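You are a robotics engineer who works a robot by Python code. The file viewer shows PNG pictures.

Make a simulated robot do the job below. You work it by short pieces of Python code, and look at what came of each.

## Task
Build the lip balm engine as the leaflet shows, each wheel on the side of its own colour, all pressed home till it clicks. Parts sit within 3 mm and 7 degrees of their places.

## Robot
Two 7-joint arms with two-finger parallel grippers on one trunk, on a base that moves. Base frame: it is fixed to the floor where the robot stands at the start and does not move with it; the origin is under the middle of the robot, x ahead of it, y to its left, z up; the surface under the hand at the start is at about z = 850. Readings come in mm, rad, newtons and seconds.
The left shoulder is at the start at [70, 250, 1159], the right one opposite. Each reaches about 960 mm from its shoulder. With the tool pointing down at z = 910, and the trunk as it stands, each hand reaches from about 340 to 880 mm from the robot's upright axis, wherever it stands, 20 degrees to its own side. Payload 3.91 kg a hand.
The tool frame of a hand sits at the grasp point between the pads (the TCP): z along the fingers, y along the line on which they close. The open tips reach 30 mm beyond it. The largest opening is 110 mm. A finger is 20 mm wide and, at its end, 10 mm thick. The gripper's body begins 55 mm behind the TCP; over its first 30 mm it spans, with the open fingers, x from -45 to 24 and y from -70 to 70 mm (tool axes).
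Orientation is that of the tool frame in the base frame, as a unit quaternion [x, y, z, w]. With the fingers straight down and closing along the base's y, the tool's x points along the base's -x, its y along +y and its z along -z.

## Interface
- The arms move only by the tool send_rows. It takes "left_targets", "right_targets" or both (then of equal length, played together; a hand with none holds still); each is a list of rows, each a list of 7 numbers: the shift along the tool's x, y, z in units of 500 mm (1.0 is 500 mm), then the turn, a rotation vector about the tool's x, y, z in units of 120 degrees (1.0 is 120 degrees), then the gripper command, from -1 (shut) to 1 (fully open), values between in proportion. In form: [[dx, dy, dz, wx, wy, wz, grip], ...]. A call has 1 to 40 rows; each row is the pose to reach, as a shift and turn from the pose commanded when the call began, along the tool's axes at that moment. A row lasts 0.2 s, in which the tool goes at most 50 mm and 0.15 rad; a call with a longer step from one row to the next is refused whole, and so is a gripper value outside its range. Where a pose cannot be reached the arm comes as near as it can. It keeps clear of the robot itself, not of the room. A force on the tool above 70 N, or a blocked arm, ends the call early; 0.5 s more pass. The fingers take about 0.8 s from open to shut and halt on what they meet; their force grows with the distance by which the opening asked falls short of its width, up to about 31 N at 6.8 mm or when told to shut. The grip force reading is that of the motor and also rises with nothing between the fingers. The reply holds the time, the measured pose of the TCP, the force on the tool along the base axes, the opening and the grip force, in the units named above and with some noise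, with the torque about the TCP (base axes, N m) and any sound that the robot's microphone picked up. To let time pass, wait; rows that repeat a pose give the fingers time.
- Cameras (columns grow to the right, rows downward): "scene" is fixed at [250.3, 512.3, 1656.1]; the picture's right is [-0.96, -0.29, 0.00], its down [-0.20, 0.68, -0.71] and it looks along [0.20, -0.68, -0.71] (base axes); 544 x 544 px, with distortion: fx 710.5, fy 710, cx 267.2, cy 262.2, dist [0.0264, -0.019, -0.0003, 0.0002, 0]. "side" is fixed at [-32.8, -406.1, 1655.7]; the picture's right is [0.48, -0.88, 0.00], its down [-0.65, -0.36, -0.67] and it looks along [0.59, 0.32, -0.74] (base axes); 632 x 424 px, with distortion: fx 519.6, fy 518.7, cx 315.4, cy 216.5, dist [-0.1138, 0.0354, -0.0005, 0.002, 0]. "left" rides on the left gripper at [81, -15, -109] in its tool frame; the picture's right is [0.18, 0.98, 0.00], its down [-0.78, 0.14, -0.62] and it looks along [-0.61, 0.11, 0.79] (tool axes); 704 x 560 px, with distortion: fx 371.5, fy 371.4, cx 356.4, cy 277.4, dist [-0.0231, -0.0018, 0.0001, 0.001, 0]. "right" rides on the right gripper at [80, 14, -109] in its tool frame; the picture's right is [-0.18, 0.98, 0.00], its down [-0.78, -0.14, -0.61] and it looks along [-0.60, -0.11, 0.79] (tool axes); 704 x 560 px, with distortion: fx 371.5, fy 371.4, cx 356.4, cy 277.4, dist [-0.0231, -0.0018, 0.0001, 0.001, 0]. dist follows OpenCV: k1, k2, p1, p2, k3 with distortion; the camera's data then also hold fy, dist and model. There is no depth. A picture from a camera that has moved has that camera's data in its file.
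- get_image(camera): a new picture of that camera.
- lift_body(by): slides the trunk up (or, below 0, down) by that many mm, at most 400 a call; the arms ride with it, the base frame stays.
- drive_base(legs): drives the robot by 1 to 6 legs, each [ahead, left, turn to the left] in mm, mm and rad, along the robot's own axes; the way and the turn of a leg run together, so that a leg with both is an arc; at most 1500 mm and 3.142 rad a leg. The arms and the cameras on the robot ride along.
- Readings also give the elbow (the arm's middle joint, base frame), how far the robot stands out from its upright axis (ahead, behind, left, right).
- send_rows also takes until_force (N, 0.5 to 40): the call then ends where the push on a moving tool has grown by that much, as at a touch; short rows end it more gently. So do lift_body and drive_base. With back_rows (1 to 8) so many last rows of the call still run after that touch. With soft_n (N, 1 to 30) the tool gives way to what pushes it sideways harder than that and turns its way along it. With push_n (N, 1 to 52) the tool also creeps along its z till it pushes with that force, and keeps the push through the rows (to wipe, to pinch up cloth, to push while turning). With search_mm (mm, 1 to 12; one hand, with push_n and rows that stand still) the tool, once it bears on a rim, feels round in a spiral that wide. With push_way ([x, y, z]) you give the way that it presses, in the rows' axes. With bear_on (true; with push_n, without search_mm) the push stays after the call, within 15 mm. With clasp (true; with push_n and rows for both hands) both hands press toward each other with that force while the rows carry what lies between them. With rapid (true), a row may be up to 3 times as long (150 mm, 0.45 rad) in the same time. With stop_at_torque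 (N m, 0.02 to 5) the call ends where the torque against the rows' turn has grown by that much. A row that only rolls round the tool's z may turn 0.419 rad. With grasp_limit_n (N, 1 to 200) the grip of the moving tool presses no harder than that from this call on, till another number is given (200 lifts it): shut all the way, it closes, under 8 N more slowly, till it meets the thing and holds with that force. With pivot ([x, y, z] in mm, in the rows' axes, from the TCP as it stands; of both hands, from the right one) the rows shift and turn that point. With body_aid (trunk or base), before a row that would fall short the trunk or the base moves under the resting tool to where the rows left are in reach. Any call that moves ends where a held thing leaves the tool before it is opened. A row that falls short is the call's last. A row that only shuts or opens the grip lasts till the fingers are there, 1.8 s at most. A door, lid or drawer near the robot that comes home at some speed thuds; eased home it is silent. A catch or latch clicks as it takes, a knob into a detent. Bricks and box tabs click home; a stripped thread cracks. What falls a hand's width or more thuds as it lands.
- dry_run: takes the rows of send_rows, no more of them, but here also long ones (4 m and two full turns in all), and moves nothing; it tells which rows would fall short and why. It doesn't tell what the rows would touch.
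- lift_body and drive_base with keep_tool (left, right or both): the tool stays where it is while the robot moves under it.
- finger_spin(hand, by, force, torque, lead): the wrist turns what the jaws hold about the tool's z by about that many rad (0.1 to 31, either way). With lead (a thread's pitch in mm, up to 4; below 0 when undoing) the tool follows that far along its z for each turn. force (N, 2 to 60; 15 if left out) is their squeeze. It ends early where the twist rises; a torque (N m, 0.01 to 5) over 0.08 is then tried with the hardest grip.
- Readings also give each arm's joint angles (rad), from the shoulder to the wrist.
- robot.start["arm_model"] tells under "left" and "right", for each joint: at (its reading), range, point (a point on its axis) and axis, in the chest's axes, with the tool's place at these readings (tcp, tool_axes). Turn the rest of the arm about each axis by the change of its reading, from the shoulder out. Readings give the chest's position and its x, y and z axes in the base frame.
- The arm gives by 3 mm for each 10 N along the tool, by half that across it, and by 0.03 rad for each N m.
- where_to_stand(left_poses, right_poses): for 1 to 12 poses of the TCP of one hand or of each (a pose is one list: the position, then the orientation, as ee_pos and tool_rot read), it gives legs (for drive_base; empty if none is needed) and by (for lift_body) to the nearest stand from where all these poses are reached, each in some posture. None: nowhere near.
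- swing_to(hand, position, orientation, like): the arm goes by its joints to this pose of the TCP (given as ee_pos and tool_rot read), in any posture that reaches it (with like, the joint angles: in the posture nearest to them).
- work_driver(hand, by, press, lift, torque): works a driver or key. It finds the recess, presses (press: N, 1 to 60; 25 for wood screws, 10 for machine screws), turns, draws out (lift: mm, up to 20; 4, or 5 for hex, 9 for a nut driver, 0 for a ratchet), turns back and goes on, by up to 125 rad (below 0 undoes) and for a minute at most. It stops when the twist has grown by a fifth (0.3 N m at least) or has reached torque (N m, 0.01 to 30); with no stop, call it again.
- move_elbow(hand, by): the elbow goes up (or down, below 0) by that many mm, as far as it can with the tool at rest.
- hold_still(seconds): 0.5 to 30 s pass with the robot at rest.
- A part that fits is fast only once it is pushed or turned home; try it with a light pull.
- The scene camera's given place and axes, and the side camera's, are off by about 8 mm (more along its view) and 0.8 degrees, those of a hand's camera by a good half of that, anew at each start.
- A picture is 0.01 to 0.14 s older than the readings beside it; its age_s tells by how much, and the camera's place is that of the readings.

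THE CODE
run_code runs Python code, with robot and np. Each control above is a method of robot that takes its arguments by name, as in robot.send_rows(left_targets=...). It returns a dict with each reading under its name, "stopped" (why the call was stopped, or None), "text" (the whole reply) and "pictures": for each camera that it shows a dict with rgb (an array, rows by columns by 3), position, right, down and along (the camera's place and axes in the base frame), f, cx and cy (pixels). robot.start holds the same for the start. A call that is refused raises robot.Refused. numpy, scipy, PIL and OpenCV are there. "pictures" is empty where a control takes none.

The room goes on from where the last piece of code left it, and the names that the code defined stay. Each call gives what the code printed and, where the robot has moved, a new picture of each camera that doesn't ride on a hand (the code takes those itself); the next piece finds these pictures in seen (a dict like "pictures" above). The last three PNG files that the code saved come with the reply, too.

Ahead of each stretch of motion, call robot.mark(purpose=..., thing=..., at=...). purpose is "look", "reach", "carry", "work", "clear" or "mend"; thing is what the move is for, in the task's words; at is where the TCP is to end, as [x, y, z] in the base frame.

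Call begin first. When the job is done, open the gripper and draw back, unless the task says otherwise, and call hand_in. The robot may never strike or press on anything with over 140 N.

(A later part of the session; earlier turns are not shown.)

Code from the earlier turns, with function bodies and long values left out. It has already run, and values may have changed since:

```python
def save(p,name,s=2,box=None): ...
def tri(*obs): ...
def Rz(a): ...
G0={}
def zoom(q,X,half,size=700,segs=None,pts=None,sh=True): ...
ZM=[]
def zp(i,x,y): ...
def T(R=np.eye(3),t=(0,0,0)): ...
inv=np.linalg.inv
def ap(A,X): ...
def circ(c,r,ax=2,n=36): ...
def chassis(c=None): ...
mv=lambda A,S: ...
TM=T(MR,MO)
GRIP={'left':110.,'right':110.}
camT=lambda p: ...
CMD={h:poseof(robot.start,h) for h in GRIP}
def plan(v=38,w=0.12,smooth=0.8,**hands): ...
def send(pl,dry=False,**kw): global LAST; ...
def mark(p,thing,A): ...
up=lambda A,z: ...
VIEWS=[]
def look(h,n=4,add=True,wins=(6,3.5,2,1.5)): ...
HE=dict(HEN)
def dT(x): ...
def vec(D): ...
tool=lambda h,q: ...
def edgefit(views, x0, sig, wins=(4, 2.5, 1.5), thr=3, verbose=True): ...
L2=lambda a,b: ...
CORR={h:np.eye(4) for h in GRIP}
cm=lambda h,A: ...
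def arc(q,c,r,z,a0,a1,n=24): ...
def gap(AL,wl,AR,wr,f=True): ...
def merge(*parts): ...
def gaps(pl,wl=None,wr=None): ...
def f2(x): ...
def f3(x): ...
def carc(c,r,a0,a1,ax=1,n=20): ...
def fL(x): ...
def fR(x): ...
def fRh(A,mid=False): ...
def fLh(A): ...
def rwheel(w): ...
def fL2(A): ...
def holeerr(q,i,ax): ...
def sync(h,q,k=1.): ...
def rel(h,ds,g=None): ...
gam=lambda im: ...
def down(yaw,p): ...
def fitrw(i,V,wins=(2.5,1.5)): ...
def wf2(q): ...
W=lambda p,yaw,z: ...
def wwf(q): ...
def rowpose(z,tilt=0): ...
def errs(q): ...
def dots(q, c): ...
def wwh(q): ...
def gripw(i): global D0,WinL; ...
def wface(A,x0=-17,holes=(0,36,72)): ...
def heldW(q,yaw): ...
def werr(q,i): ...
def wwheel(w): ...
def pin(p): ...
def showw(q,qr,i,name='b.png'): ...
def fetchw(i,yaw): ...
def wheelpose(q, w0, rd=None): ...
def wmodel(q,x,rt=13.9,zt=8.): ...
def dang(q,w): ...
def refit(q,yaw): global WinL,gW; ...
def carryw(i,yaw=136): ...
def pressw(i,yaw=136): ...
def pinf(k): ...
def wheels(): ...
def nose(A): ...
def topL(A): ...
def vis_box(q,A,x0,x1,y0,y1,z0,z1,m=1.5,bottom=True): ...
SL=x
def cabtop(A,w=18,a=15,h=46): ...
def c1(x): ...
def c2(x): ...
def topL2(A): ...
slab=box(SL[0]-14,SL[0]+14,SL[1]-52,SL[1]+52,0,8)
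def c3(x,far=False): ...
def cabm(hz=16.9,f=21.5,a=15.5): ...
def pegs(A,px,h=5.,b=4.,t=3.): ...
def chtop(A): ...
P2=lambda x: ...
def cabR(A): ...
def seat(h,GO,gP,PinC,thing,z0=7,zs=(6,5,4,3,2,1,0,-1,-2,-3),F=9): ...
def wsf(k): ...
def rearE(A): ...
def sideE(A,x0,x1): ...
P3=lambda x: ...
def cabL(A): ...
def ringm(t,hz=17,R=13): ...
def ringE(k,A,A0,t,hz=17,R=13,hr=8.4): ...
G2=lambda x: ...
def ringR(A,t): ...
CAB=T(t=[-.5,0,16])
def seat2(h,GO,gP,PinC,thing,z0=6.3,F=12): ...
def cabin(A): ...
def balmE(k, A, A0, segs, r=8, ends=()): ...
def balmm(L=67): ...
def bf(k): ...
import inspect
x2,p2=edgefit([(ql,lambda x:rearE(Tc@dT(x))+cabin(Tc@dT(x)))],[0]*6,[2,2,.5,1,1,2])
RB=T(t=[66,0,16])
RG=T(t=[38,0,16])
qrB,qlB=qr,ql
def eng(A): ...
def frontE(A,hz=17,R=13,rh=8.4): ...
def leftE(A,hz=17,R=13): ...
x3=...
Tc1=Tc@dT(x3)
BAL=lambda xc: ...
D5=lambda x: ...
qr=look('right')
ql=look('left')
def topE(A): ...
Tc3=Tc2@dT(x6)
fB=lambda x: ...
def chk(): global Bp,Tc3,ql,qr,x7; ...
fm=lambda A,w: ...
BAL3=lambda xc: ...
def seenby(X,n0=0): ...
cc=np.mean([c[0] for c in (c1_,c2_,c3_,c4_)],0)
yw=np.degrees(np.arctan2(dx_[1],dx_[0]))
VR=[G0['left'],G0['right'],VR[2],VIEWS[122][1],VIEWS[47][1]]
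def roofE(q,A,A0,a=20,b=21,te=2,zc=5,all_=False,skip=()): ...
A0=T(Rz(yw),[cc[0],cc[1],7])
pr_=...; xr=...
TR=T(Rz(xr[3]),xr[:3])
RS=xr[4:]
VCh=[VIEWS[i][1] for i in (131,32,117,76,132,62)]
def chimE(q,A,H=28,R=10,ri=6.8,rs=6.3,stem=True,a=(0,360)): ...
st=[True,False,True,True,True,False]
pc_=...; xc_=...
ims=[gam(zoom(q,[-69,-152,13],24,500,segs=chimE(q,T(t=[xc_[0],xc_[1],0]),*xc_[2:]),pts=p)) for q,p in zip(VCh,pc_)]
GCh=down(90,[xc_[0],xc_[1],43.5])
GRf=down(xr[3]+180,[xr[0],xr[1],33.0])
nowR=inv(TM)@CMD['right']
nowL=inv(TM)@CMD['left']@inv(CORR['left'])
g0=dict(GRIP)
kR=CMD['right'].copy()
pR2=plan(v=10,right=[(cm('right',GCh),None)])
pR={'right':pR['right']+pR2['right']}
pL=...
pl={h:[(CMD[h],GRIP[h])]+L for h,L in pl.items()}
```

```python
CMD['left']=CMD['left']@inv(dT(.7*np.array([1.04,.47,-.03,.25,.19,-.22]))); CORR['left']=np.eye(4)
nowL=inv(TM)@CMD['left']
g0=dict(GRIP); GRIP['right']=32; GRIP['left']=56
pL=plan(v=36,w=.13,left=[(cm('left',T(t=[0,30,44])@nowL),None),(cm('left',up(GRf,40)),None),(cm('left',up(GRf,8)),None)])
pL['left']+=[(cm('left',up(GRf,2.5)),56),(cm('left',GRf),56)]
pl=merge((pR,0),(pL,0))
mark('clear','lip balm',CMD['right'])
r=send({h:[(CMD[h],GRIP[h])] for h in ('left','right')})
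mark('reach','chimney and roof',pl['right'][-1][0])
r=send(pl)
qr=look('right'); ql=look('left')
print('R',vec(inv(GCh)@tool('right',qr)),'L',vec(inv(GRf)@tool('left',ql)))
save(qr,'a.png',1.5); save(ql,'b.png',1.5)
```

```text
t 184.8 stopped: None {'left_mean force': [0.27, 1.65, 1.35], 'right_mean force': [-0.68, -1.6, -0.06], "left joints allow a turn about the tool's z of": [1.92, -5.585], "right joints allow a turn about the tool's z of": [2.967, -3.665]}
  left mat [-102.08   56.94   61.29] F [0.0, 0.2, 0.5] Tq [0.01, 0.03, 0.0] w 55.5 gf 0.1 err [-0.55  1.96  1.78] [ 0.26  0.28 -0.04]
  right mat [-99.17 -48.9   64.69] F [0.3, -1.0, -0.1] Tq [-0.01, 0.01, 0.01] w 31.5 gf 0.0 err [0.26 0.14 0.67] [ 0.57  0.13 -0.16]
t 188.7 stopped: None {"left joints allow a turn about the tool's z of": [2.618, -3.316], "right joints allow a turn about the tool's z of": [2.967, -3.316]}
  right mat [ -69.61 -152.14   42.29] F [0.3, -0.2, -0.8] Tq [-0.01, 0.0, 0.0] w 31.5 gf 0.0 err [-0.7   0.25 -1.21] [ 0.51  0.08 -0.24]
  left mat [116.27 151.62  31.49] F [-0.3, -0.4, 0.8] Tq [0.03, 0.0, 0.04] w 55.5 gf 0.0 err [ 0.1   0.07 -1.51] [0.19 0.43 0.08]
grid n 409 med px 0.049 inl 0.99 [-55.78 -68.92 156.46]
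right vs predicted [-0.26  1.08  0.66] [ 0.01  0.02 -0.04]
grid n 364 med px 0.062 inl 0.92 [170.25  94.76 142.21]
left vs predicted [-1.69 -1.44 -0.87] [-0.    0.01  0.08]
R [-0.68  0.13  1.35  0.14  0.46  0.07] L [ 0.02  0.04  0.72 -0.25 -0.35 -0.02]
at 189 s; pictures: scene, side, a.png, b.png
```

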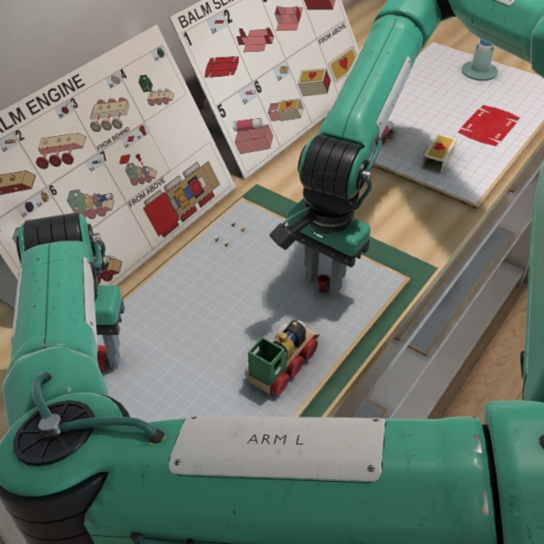

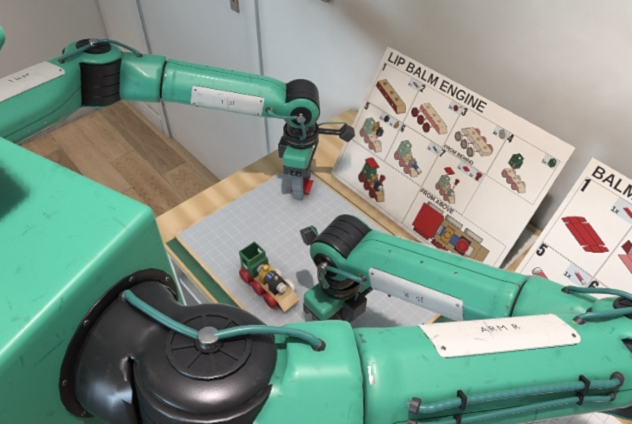

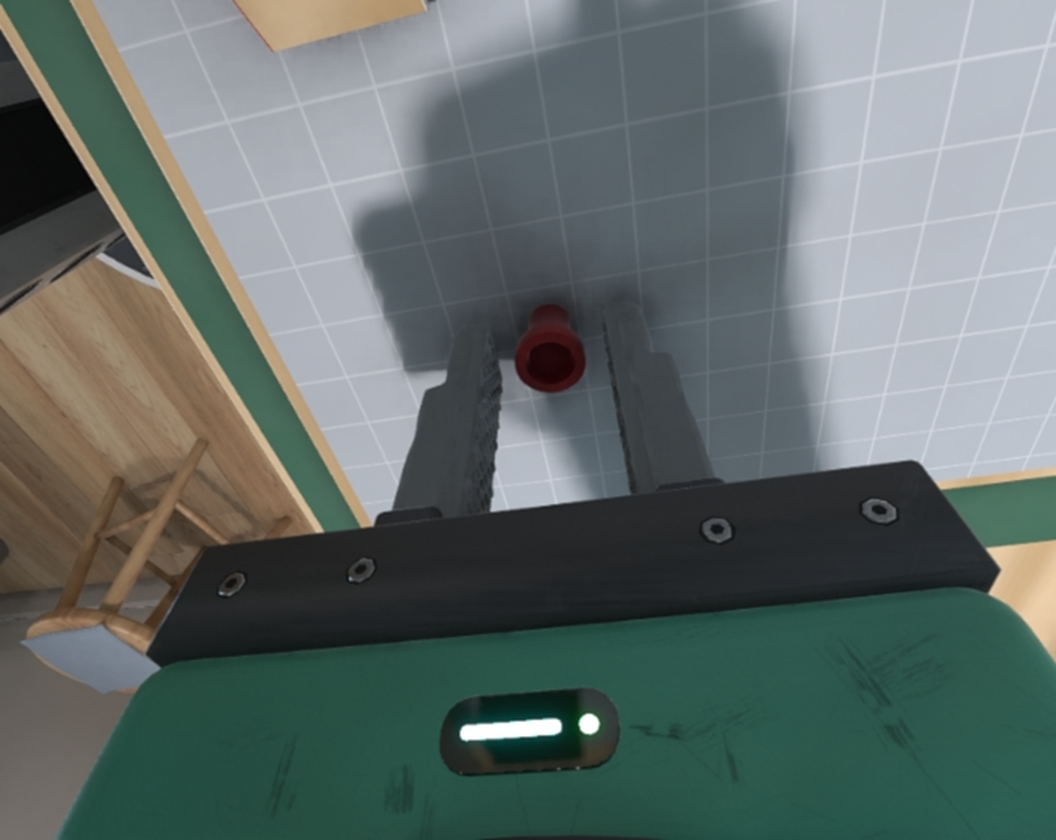

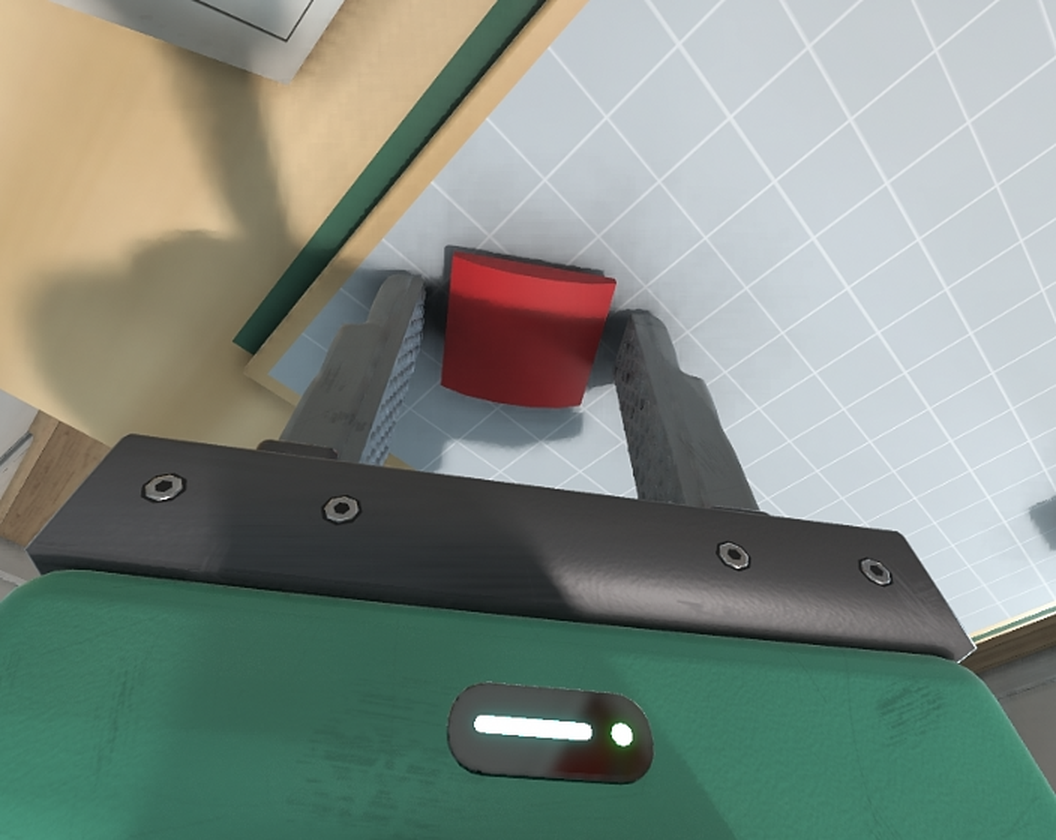

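```python
TRf=T(Rz(xr[3]+180),[xr[0],xr[1],6.]); RS=np.array([20,21,3,7.4])
edgefit([(ql,lambda x:roofE(ql,TRf@dT([x[0],x[1],0,0,0,x[2]]),TRf,*RS))],[0,0,0],[2,2,2])
mark('reach','chimney and roof',CMD['right'])
r=send({h:[(CMD[h],0.)] for h in ('left','right')})
qr=look('right'); ql=look('left')
CS=(24,10,6.95,6.5)
TCh=T(Rz(90),[xc_[0],xc_[1],0])
xa,pa=edgefit([(qr,lambda x:chimE(qr,TCh@dT([x[0],x[1],x[2],x[3],x[4],0]),*CS))],[0]*5,[2,2,.2,5,5],wins=(3,2,1.5),thr=2)
xb,pb=edgefit([(ql,lambda x:roofE(ql,TRf@dT(x),TRf,*RS))],[0]*6,[2,2,.3,1,1,3])
TCh1=TCh@dT([*xa,0]); TRf1=TRf@dT(xb)
PinCh=inv(camT(qr))@TCh1; PinRf=inv(camT(ql))@TRf1
ZM.clear()
save(np.hstack([gam(zoom(qr,ap(TCh1,[0,0,12]),24,700,segs=chimE(qr,TCh1,*CS),pts=pa[0])),gam(zoom(ql,ap(TRf1,[0,0,0]),36,700,segs=roofE(ql,TRf1,TRf,*RS),pts=pb[0]))]),'a.png',1)
qs=look('scene'); qd=look('side')
def engO(A): return mv(A@CAB,cabm())+mv(A@RB,ringm(9))+mv(A,chassis()[:7])
save(np.hstack([zoom(q,ap(Tc3,[45,0,25]),75,700,segs=engO(Tc3)) for q in (qs,qd)]+[zoom(qr,ap(Tc3,[100,0,5]),30,700,segs=mv(Tc3,chassis()))]),'b.png',.8)
```

```text
fit [-0.07  0.11  0.08] sd [0.03 0.03 0.11] n [101] med 0.17
t 189.9 stopped: None {'left_mean force': [0.12, -0.02, 0.17], 'right_mean force': [0.16, 0.13, -0.14], "left joints allow a turn about the tool's z of": [2.618, -3.316], "right joints allow a turn about the tool's z of": [2.967, -3.316]}
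  left mat [116.52 153.3   32.09] F [-0.3, 0.1, 0.3] Tq [0.01, 0.0, 0.0] w 40.6 gf 20.5 err [ 0.9   1.57 -0.91] [0.3  0.2  0.08]
  right mat [ -69.82 -152.75   42.49] F [0.1, 0.4, 0.0] Tq [-0.02, 0.01, -0.02] w 18.5 gf 24.9 err [-1.1  -0.25 -1.01] [ 0.6   0.14 -0.24]
grid n 420 med px 0.050 inl 1.00 [-55.82 -69.73 156.78]
right vs predicted [-2.22  0.34 -0.14] [-0.03 -0.04  0.07]
grid n 375 med px 0.060 inl 0.91 [169.46  94.66 143.07]
left vs predicted [-2.02 -1.92  0.11] [-0.04 -0.15 -0.1 ]
fit [-0.88  0.43 -0.02  0.22 -0.34] sd [0.08 0.09 0.11 0.31 0.21] n [75] med 0.10
fit [ 0.59  0.06  1.04  0.1   0.2  -0.03] sd [0.12 0.05 0.22 0.39 0.28 0.14] n [101] med 0.19
at 190 s; pictures: scene, side, a.png, b.png
```

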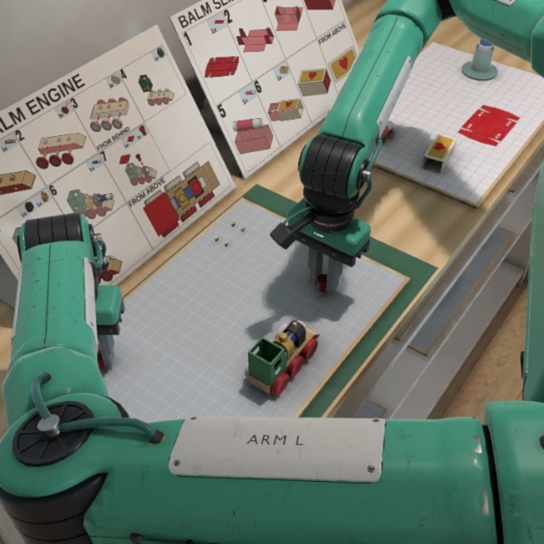

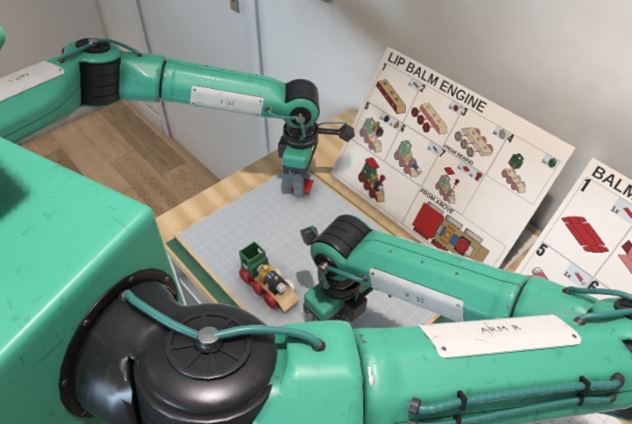

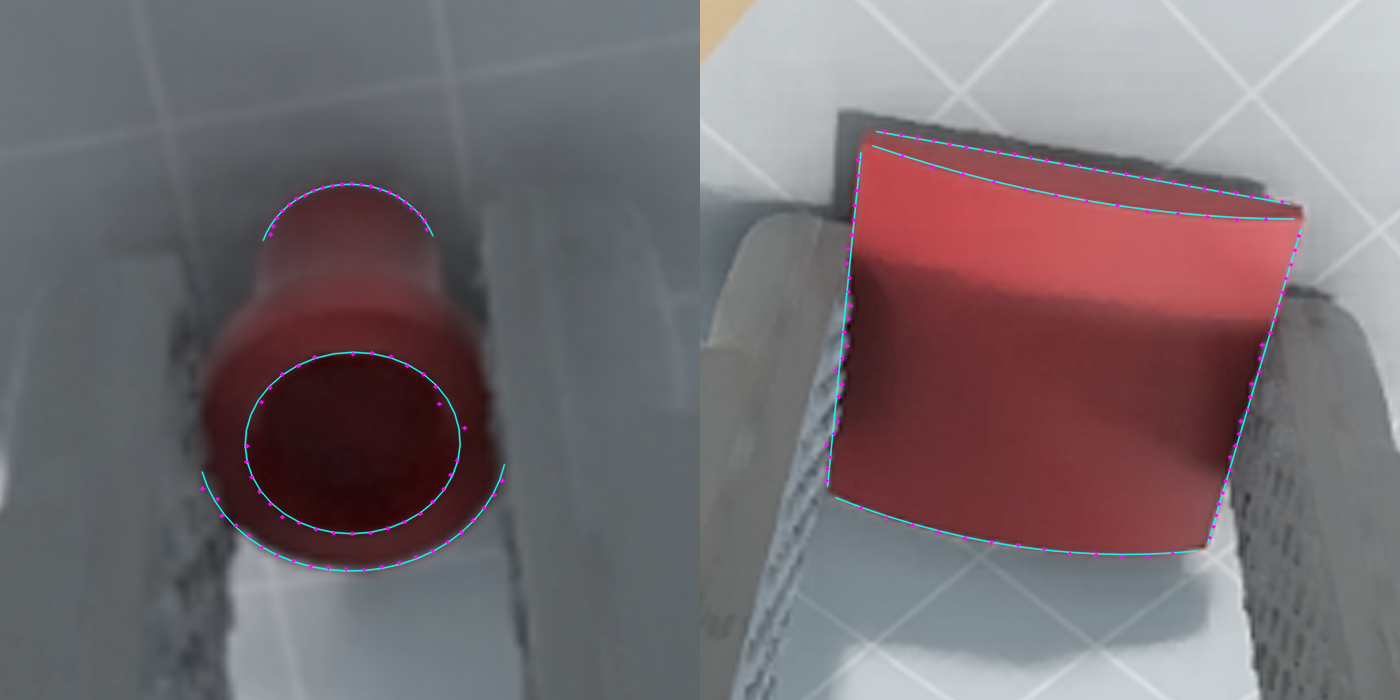

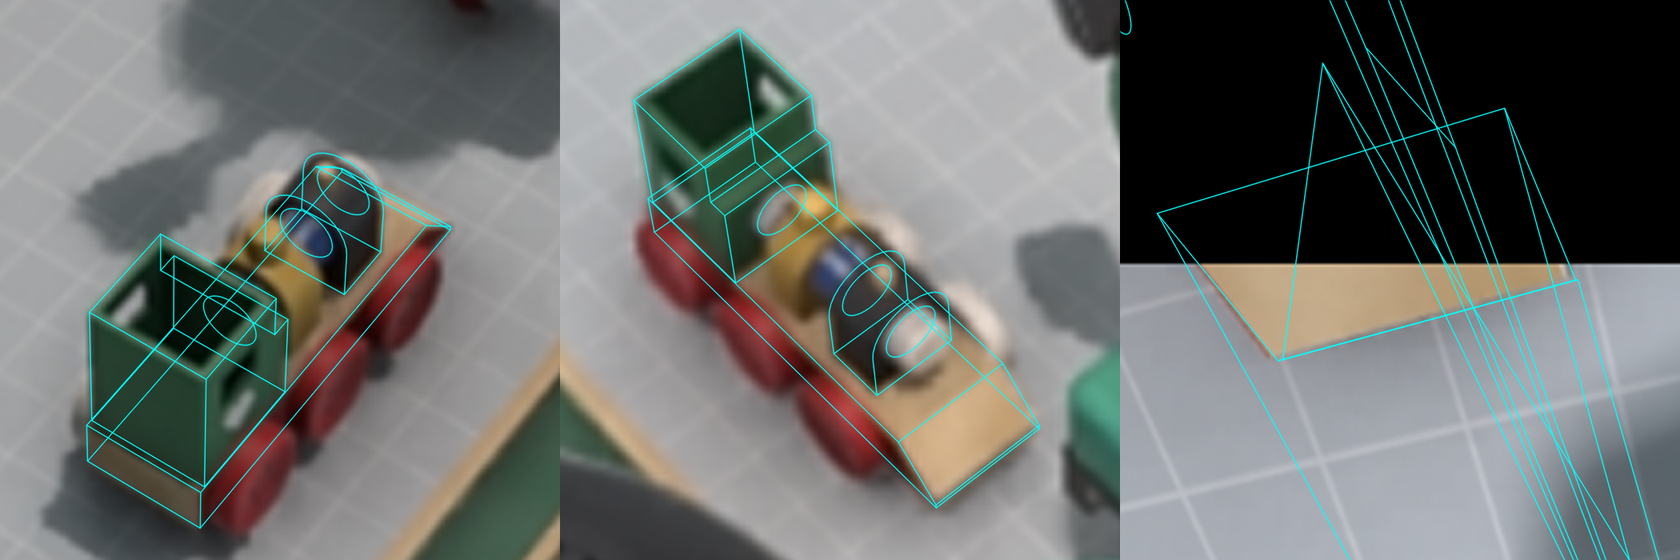

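```python
xb,pb=edgefit([(ql,lambda x:roofE(ql,TRf@dT(x),TRf,*RS))],[0]*6,[2,2,.03,.3,.3,3]); TRf1=TRf@dT(xb); PinRf=inv(camT(ql))@TRf1; qlRf=ql
sync('right',qr,.7); sync('left',ql,.6)
yawc=np.degrees(np.arctan2(Tc3[1,0],Tc3[0,0])); Tc=T(Rz(yawc),[Tc3[0,3],Tc3[1,3],8.1]); print(yawc,Tc[:3,3])
gCh=inv(HE['right']@PinCh); SCH=T(Rz(180),[66,0,46]); GO=Tc@SCH
goal=cm('right',up(GO,11)@gCh)
p0=rel('right',[[0,0,4]]); keep=CMD['right'].copy(); CMD['right']=p0['right'][0][0]
pl=plan(v=24,right=[(cm('right',T(t=[-4,14,34])@TCh1@gCh),None),(cm('right',T(t=[5,-22,16])@GO@gCh),None),(goal,None)]); CMD['right']=keep
pl={'right':p0['right']+pl['right']}
print([ap(inv(Tc)@inv(TM)@A@inv(CORR['right'])@inv(gCh),[0,0,0]).round(0).tolist() for A,g in pl['right']])
mark('carry','chimney',goal)
r=send(pl)
qr=look('right'); Cp=camT(qr)@PinCh
xa,pa=edgefit([(qr,lambda x:chimE(qr,Cp@dT([x[0],x[1],x[2],x[3],x[4],0]),*CS))],[0]*5,[2,2,.05,5,5],wins=(3,2,1.5),thr=2)
D3=lambda x:dT([x[0],x[1],0,0,0,x[2]])
x6,p6=edgefit([(qr,lambda x:topE(Tc@D3(x))+cabin(Tc@D3(x)))],[0]*3,[2,2,2])
ZM.clear()
save(np.hstack([gam(zoom(qr,ap(Tc,[45,0,40]),50,800,segs=topE(Tc@D3(x6))+chimE(qr,Cp,*CS)+mv(Tc@D3(x6),[circ([66,0,46],3)]),pts=np.vstack([p6[0],pa[0]]))),gam(zoom(qr,ap(Tc,[66,0,54]),22,800))]),'a.png',1)
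```

```text
fit [ 0.17 -0.11  0.   -0.05  0.02  0.04] sd [0.05 0.05 0.02 0.18 0.17 0.18] n [100] med 0.30
right corr [ 0.91  0.12 -0.8  -0.2  -0.39 -0.04]
left corr [ 0.19 -0.03  0.03 -0.06  0.2   0.01]
-89.06528880436743 [-100.07   35.55    8.1 ]
[[189.0, 28.0, -4.0], [184.0, 27.0, 6.0], [173.0, 23.0, 23.0], [156.0, 20.0, 34.0], [136.0, 15.0, 42.0], [116.0, 11.0, 50.0], [97.0, 7.0, 57.0], [76.0, 2.0, 59.0], [66.0, -0.0, 57.0]]
t 192.1 stopped: None {"right joints allow a turn about the tool's z of": [2.618, -3.491]}
  right mat [-98.26 -31.3  108.89] F [-0.6, 0.4, 1.0] Tq [0.01, 0.03, -0.03] w 18.5 gf 25.5 err [-0.04 -1.69  0.63] [ 0.3   0.14 -0.17]
grid n 554 med px 0.061 inl 0.99 [-86.78  54.6  222.53]
right vs predicted [-1.45  0.42  0.86] [-0.1   0.01 -0.09]
fit [ 0.16  0.01 -0.   -0.15 -0.3 ] sd [0.08 0.08 0.03 0.29 0.24] n [73] med 0.11
fit [-0.36 -0.27 -0.24] sd [0.02 0.04 0.1 ] n [171] med 0.24
at 192 s; pictures: scene, side, a.png
```

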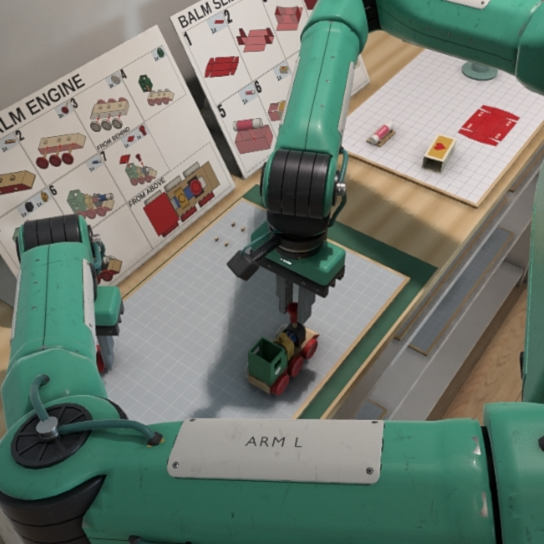

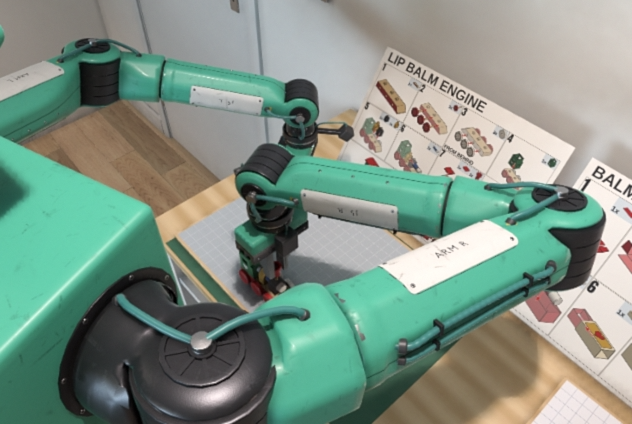

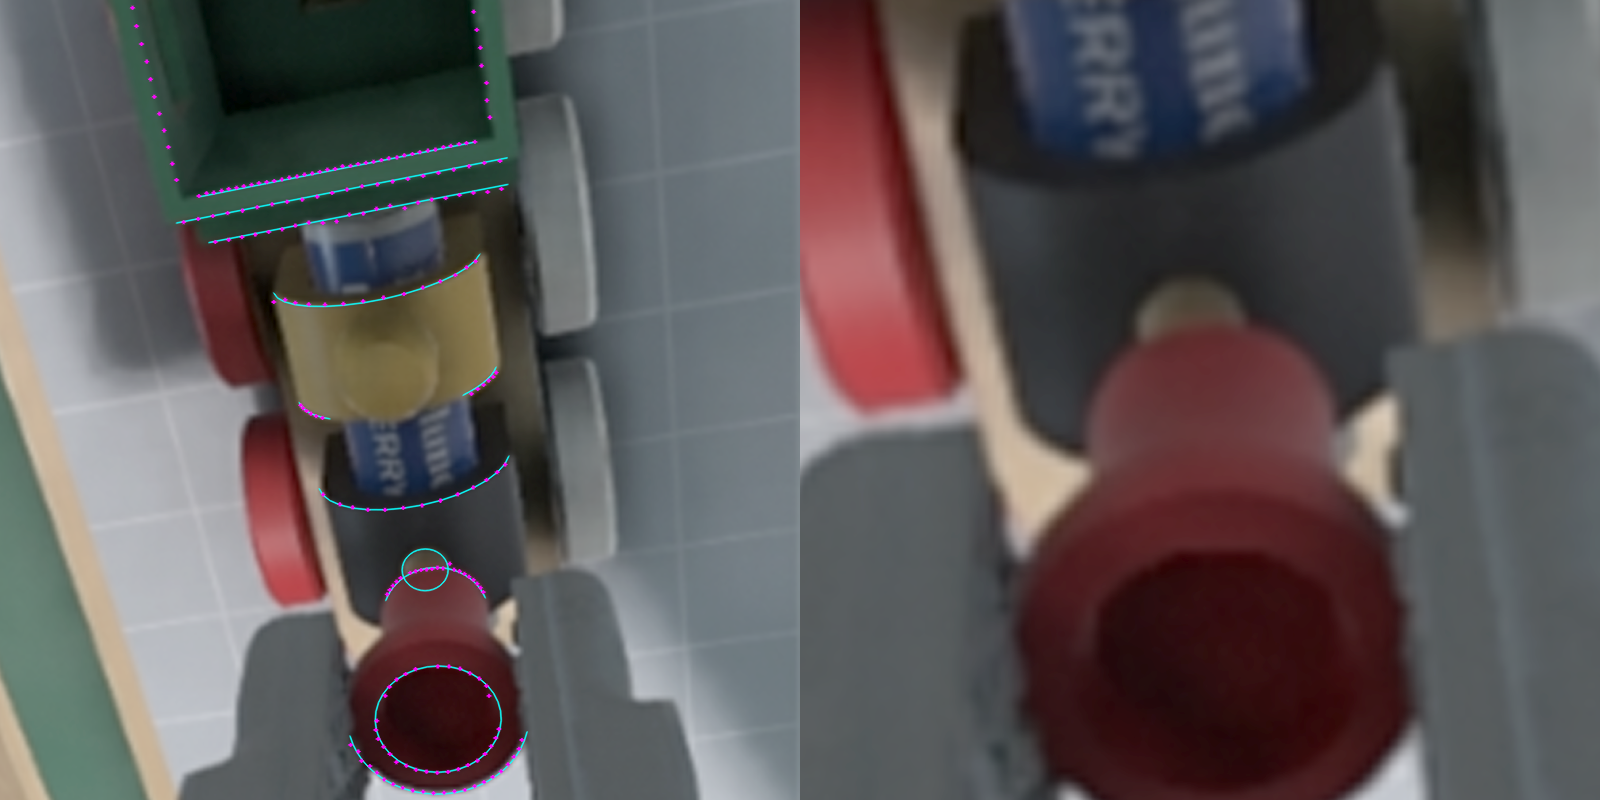

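```python
Tc=Tc@D3(x6); GO=Tc@SCH
PinCh=PinCh@dT(.5*np.r_[xa,0]); gCh=inv(HE['right']@PinCh)
print('off',vec(inv(GO)@camT(qr)@PinCh))
ZM.clear(); T0_=Tc1@inv(dT(x3))@dT(x2)
zoom(qrB,ap(T0_,[70,0,25]),42,800); zoom(qlB,ap(T0_,[55,0,35]),35,800)
X,e=tri(zp(0,209,459),zp(1,438,161)); print(ap(inv(Tc1),X),e)
xp,_=edgefit([(qr,lambda x:mv(Tc,[carc([66+x[0],x[1],45.9],3,100,260,2,14)]))],[0,0],[1,1],wins=(2,1.5),thr=2)
```

```text
off [-0.07 -1.25 12.3  -0.05 -0.    0.27]
[65.93  0.22 51.32] [0.04 0.04]
fit [0.02 0.14] sd [0.07 0.09] n [12] med 0.03
at 192 s; pictures: none, as the robot has not moved
```

```python
GO=Tc@T(t=[0,.12,0])@SCH
sync('right',qr,.75)
r,qr,d=seat2('right',GO,gCh,PinCh,'chimney',z0=6.6)
print(r['text'][:400])
ZM.clear(); qs=look('scene'); qd=look('side')
Cp=camT(qr)@PinCh
save(np.hstack([gam(zoom(qr,ap(Tc,[50,0,46]),40,800,segs=topE(Tc)+chimE(qr,GO,*CS))),gam(zoom(qs,ap(Tc,[50,0,40]),60,800))]),'a.png',1)
```

```text
right corr [ 0.67 -0.43  0.17 -0.22 -0.29 -0.02]
t 193.0 stopped: None {"right joints allow a turn about the tool's z of": [2.618, -3.491]}
  right mat [-98.91 -30.36 102.89] F [-0.6, 0.4, 0.3] Tq [0.04, 0.0, -0.01] w 18.5 gf 25.1 err [ 0.47 -1.02 -0.  ] [0.41 0.14 0.09]
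grid n 538 med px 0.056 inl 0.99 [-88.07  53.99 216.52]
right vs predicted [-1.13  0.38  0.15] [ 0.03 -0.05 -0.07]
off [-0.51  0.29  6.22  0.01 -0.06  0.3 ]
t 195.1 stopped: stopped in row 3 (right hand): it sank and bears again, or is held from two sides; the commanded pose is now the measured one {'left_mean force': [0.04, -0.13, -0.06], 'right_mean force': [-0.15, -0.96, 5.5], "right joints allow a turn about the tool's z of": [2.793, -3.491], 'the right tool went since the first touch': [1.0, 0.4, -0.7], 'heard': 'snap', 'stopped in row 3 (right hand)': 'it sank and bears again, or is held from two sides; the commanded pose is now the measured one'}
  right mat [-98.85 -28.43  95.69] F [-0.7, -0.1, 0.0] Tq [0.02, -0.04, -0.02] w 18.5 gf 25.3 err [ 1.17  0.78 -7.2 ] [0.41 0.14 0.09]
grid n 522 med px 0.065 inl 0.98 [-87.14  55.29 209.36]
right vs predicted [-0.38  0.67  0.28] [0.03 0.06 0.04]
right corr [ 0.98 -0.3  -0.22  0.05 -0.04  0.22]
end [ 0.87 -0.74 -1.   -0.   -0.1   0.33] HEARD snap
t: 195.1
left_ee_pos: [660.7, 9.3, 888.6]
left_tool_rot: [0.796, -0.605, -0.003, 0.0]
left_ft_force: [0.0, 0.5, -0.6]
left_mean force: [0.04, -0.13, -0.06]
left_wrist_torque: [-0.01, 0.03, 0.0]
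left_width: 40.6
left_grasp_force: 21.7
left_joint angles: [1.351, 0.195, -1.705, 1.197, -1.712, 1.332, -0.265]
left_elbow: [454.5, 308.2, 1175.2]
right_ee_pos: [397.5, -90.1, 953.9]
right_tool_rot: [0.812,
at 195 s; pictures: scene, side, a.png
```

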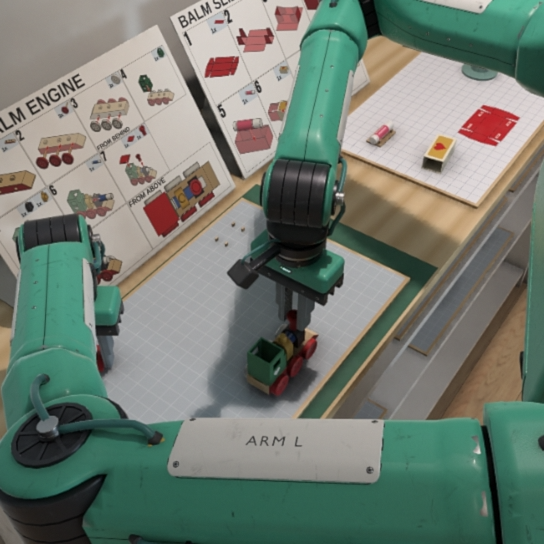

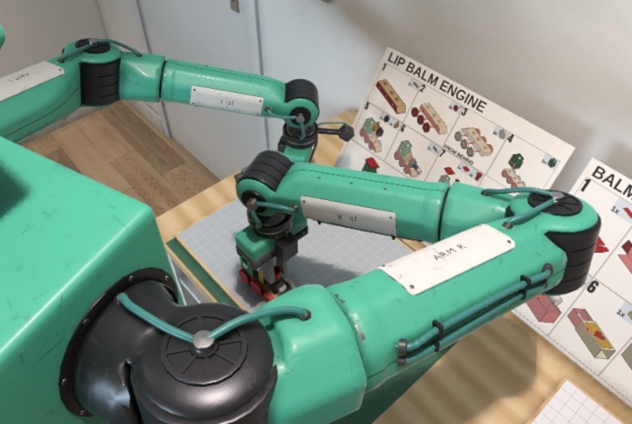

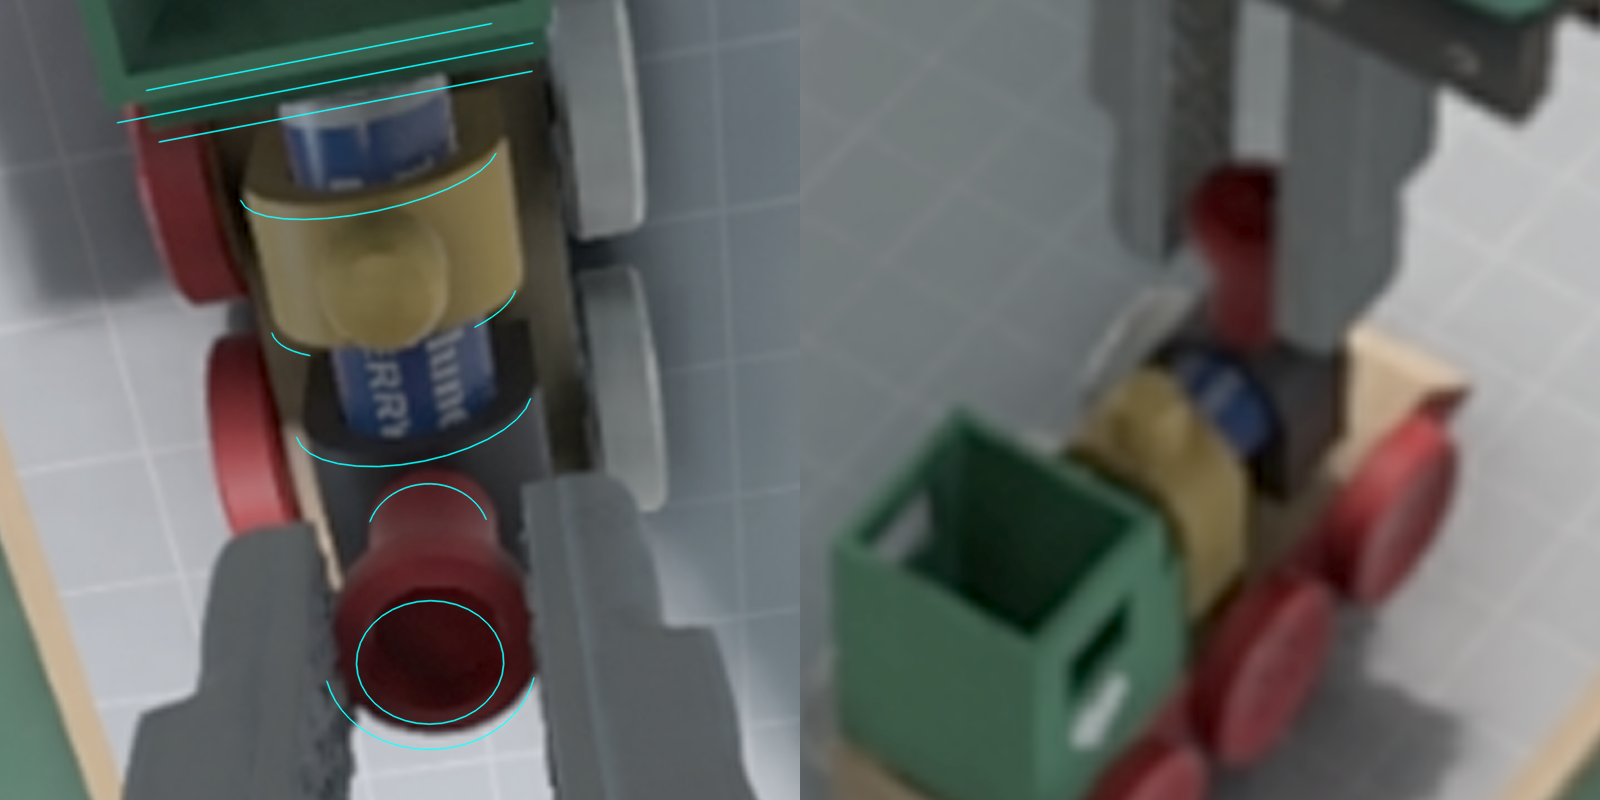

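```python
x6,p6=edgefit([(qr,lambda x:topE(Tc@D3(x))+cabin(Tc@D3(x)))],[-1,.7,0],[2,2,2],wins=(2.5,2,1.5))
Tc=Tc@D3(x6); Tc3=Tc
x7,p7=edgefit([(qr,lambda x:balmE(qr,fB(x),None,[(53,57),(27,33)],8.1,[(57.4,8.1,0)]))],[83,0,32.7],[3,1,.3],wins=(2,1.5,1.5))
xa,pa=edgefit([(qr,lambda x:chimE(qr,Tc@SCH@dT([x[0],x[1],x[2],x[3],x[4],0]),*CS))],[0]*5,[.1,2,2,5,5],wins=(3,2,1.5),thr=2)
gRf=inv(HE['left']@PinRf); SRF=T(t=[-.5,0,62]); GO=Tc@SRF
nowR=tool('right',qr); park=down(90,[-90,-225,150])
g0=GRIP['right']; GRIP['right']=40
pR=plan(v=32,right=[(cm('right',T(t=[0,-14,26])@nowR),None),(cm('right',park),None)]); GRIP['right']=g0
goal=cm('left',up(GO,11.5)@gRf)
p0=rel('left',[[0,0,4]]); keep=CMD['left'].copy(); CMD['left']=p0['left'][0][0]
pL=plan(v=28,left=[(cm('left',T(t=[-18,-9,38])@TRf1@gRf),None),(cm('left',T(t=[30,16,20])@GO@T(Rz(4))@gRf),None),(goal,None)]); CMD['left']=keep
pL={'left':p0['left']+pL['left']}
print([ap(inv(Tc)@inv(TM)@A@inv(CORR['left'])@inv(gRf),[0,0,-6]).round(0).tolist() for A,g in pL['left']])
pl=merge((pR,0),(pL,0)); gaps(pl,42,40); send(pl,dry=True)
```

```text
fit [-1.15  0.62  0.01] sd [0.03 0.05 0.11] n [162] med 0.30
fit [82.94  0.1  32.72] sd [0.07 0.08 0.18] n [22] med 0.10
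fit [-0.02 -0.27 -0.66 -0.06 -0.11] sd [0.06 0.07 0.16 0.3  0.25] n [74] med 0.10
[[-111.0, 217.0, -4.0], [-108.0, 211.0, 7.0], [-101.0, 196.0, 27.0], [-90.0, 175.0, 36.0], [-78.0, 152.0, 43.0], [-66.0, 128.0, 49.0], [-54.0, 105.0, 56.0], [-42.0, 82.0, 62.0], [-31.0, 58.0, 68.0], [-19.0, 35.0, 73.0], [-7.0, 12.0, 71.0], [-0.0, -0.0, 67.0]]
gaps [139, 146, 139, 130, 126, 125, 113, 94, 70, 55, 43, 37]
every row is in reach
at 195 s; pictures: scene, side
```

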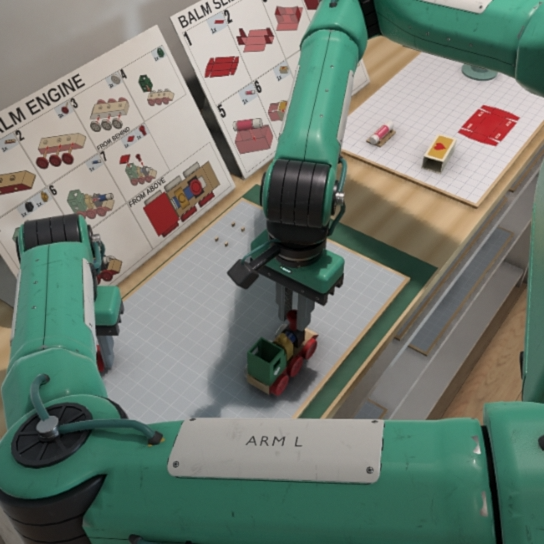

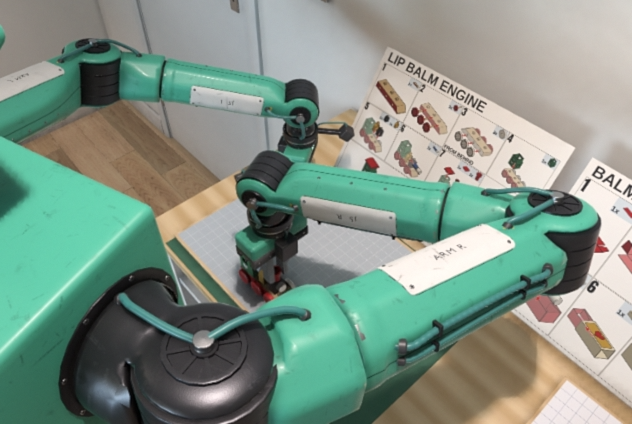

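```python
park=down(65,[-85,-250,150])
mark('clear','chimney',cm('right',park))
r=send({'right':[(CMD['right'],40)]})
pR=plan(v=32,right=[(cm('right',T(t=[0,-14,26])@nowR),None),(cm('right',park),None)])
pl=merge((pR,0),(pL,0)); gaps(pl,42,40)
mark('carry','roof',goal)
r=send(pl)
ql=look('left'); qs=look('scene'); qd=look('side'); Rp=camT(ql)@PinRf
print('off',vec(inv(GO)@Rp))
ZM.clear()
save(np.hstack([gam(zoom(ql,ap(Tc,[25,0,50]),55,800,segs=roofE(ql,Rp,Rp,*RS)+mv(Tc@CAB,cabm())+mv(Tc@RG,ringm(7))+chimE(ql,Tc@SCH,*CS))),gam(zoom(ql,ap(Tc,[25,0,50]),55,800))]),'a.png',1)
save(np.hstack([zoom(q,ap(Tc,[25,0,45]),70,700,segs=roofE(q,Rp,Rp,*RS)) for q in (qs,qd)]),'b.png',1)
```

```text
t 196.4 stopped: None {'left_mean force': [-0.05, -0.13, 0.12], 'right_mean force': [0.43, 0.5, 0.68], "right joints allow a turn about the tool's z of": [2.793, -3.491]}
  right mat [-99.2  -30.14  94.29] F [-0.3, -1.2, 1.1] Tq [0.0, 0.0, 0.03] w 39.9 gf 0.1 err [-0.9 -1.5 -1.4] [0. 0. 0.]
gaps [139, 143, 132, 122, 117, 111, 104, 108, 100, 88, 76, 70]
t 199.4 stopped: None {"left joints allow a turn about the tool's z of": [2.793, -3.316], "right joints allow a turn about the tool's z of": [2.618, -3.316]}
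  right mat [ -83.91 -252.16  148.99] F [0.8, -0.4, -0.6] Tq [0.01, 0.01, -0.03] w 39.9 gf 0.0 err [-0.16 -3.32 -1.23] [ 0.38 -0.4   0.41]
  left mat [-99.66  36.8  107.99] F [-0.1, -0.1, 0.0] Tq [0.01, 0.02, -0.01] w 40.6 gf 21.4 err [-0.34 -1.01 -0.62] [0.2  0.33 0.18]
grid n 546 med px 0.059 inl 0.98 [-87.27 -39.59 219.56]
left vs predicted [-0.14 -1.78  0.69] [ 0.1   0.04 -0.01]
off [ 0.72 -0.63 12.26 -0.29 -0.11  0.21]
at 199 s; pictures: scene, side, a.png, b.png
```

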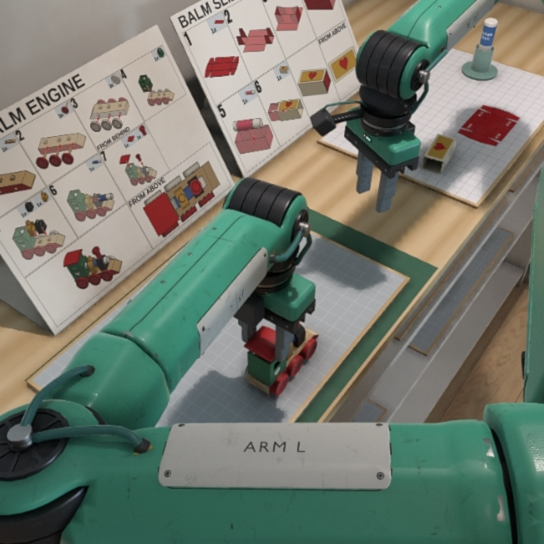

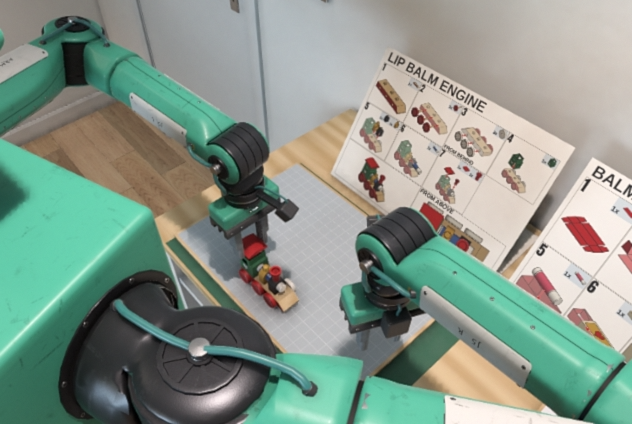

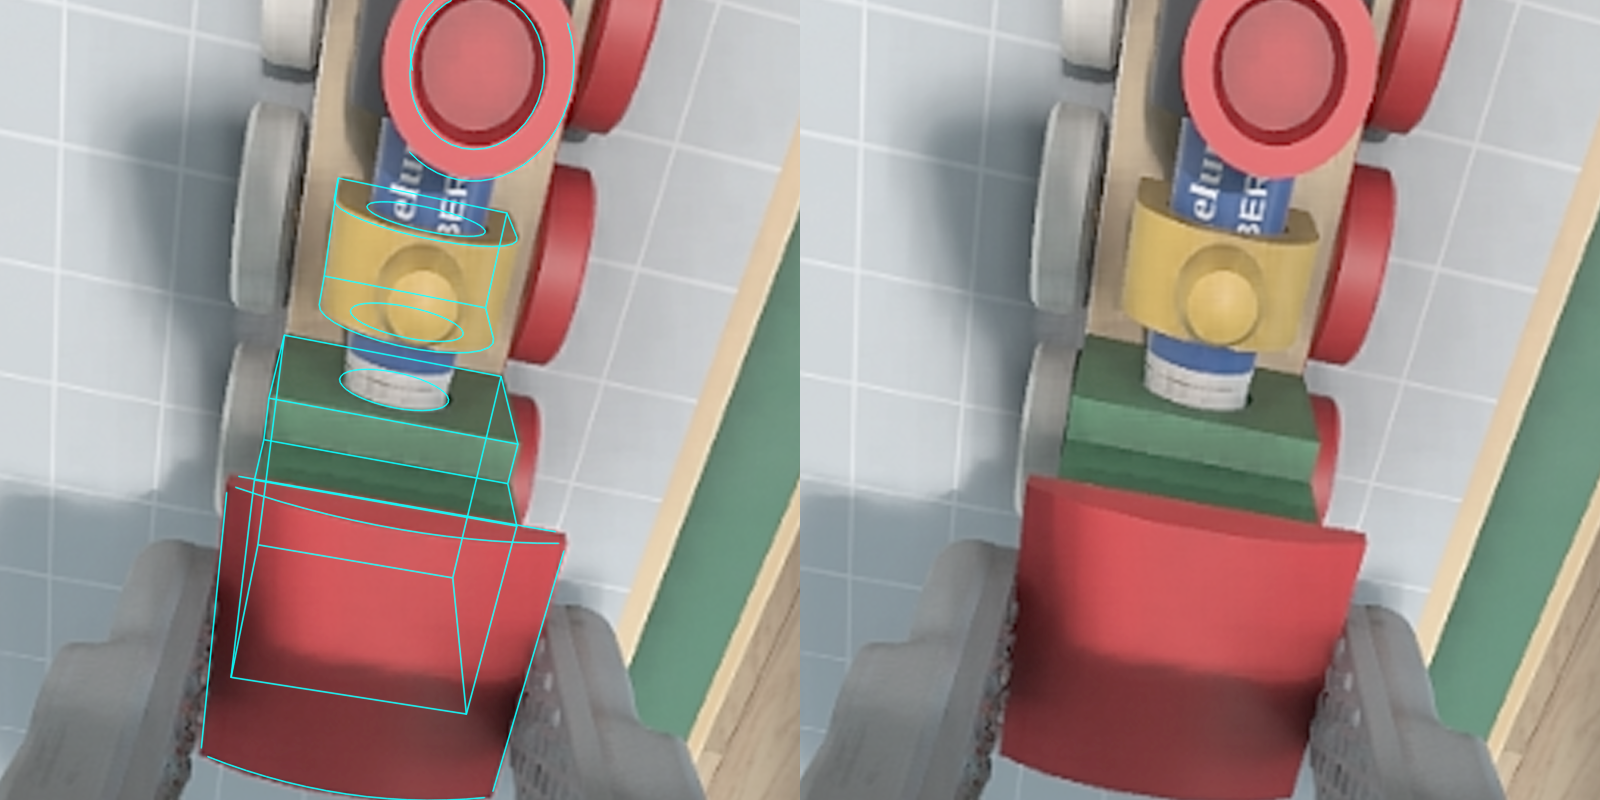

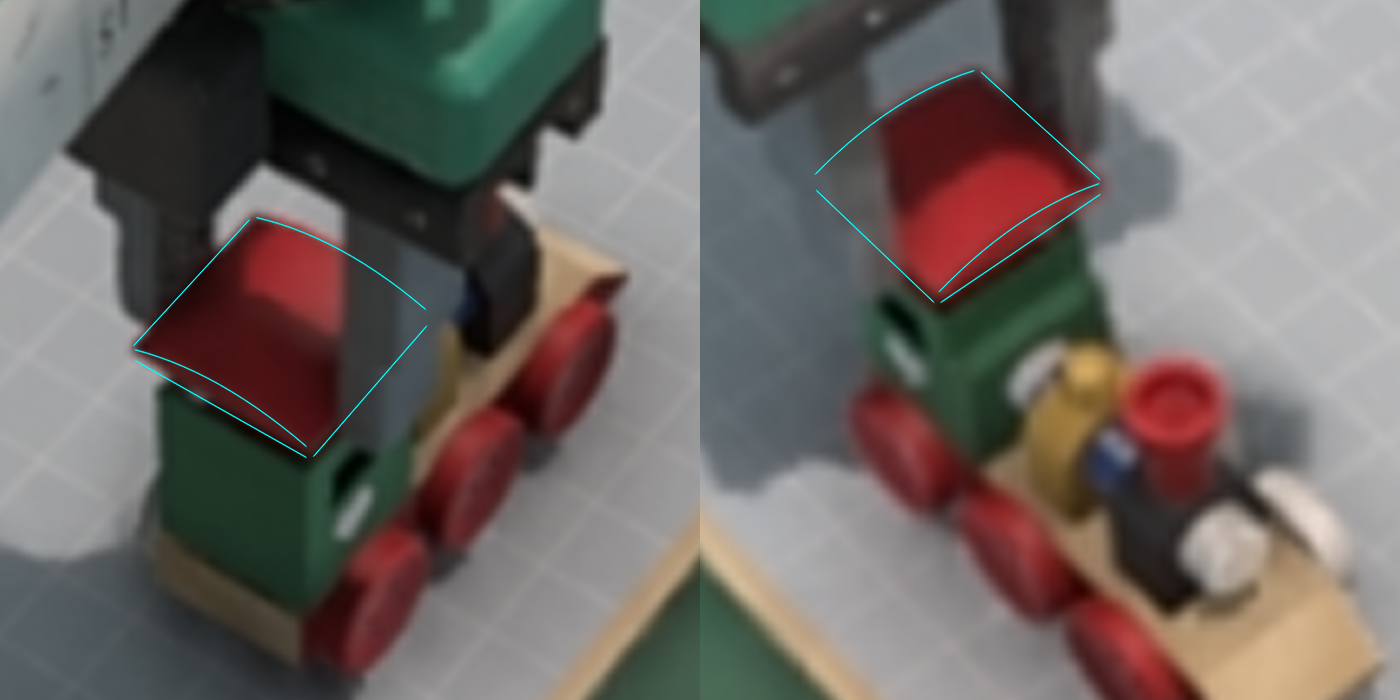

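```python
def frontL(A): return mv(A,[L2([21,-17,16],[21,-10,16]),L2([21,10,16],[21,17,16]),L2([21,-17,47],[21,17,47]),L2([15,-17,47],[15,17,47])]+[L2([21,s*18,18],[21,s*18,46]) for s in (-1,1)]+[L2([15.5,s*18,47],[20.5,s*18,47]) for s in (-1,1)])+mv(A@RG,[carc([7,0,17],13,10,170,0,16),carc([-7,0,17],13,10,170,0,16)])+mv(A,[circ([66,0,69.6],6.95)])
x6,p6=edgefit([(ql,lambda x:frontL(Tc@D3(x)))],[0]*3,[2,2,2],wins=(3,2,1.5))
xb,pb=edgefit([(ql,lambda x:roofE(ql,Rp@dT(x),Rp,20+x[6],21+x[6],3,7.4))],[0]*7,[2,2,.3,1,1,3,.3])
xb2,pb2=edgefit([(ql,lambda x:roofE(ql,Rp@dT(x),Rp,20+x[6],21+x[6],3,7.4))]+[(q,lambda x,q=q:roofE(q,Rp@dT(x),Rp,*RS)) for q in (qs,qd)],[0]*7,[2,2,2,1,1,3,.3],wins=(2,1.5,1.2))
qo=VIEWS[[i for i,(h,q) in enumerate(VIEWS) if q is qlRf][0]-2][1]
for q in (qo,qlRf): edgefit([(q,lambda x:roofE(q,TRf@dT(x),TRf,20+x[6],21+x[6],3,7.4))],[0]*7,[2,2,.03,.3,.3,3,.5])
Tc3=Tc@D3(x6)
x7,p7=edgefit([(ql,lambda x:balmE(ql,fB(x),None,[(53,57),(29,35)],8.1,[(57.4,8.1,0)]))],[83,0,32.7],[3,1,.1],wins=(2,1.5,1.5))
for a in (xb,xb2): print('off',vec(inv(Tc3@SRF)@Rp@dT(a)))
```

```text
fit [ 0.29 -0.27 -0.02] sd [0.02 0.07 0.07] n [153] med 0.11
fit [-0.13  0.09  0.05  0.16 -0.01 -0.01  0.19] sd [0.11 0.05 0.18 0.37 0.28 0.15 0.05] n [100] med 0.20
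fit [ 0.24  0.16  0.67 -0.02 -0.13 -0.04  0.1 ] sd [0.07 0.05 0.1  0.33 0.27 0.14 0.04] n [96, 66, 78] med 0.21
fit [-0.12  0.11  0.    0.04  0.03  0.07  0.07] sd [0.04 0.03 0.02 0.16 0.15 0.1  0.02] n [102] med 0.13
fit [-0.02 -0.    0.    0.04  0.02 -0.05  0.21] sd [0.04 0.04 0.02 0.17 0.15 0.12 0.03] n [101] med 0.20
fit [83.15  0.26 32.7 ] sd [0.06 0.07 0.06] n [22] med 0.11
off [ 0.31 -0.28 12.32 -0.13 -0.13  0.23]
off [ 0.67 -0.2  12.93 -0.31 -0.24  0.2 ]
at 199 s; pictures: none, as the robot has not moved
```

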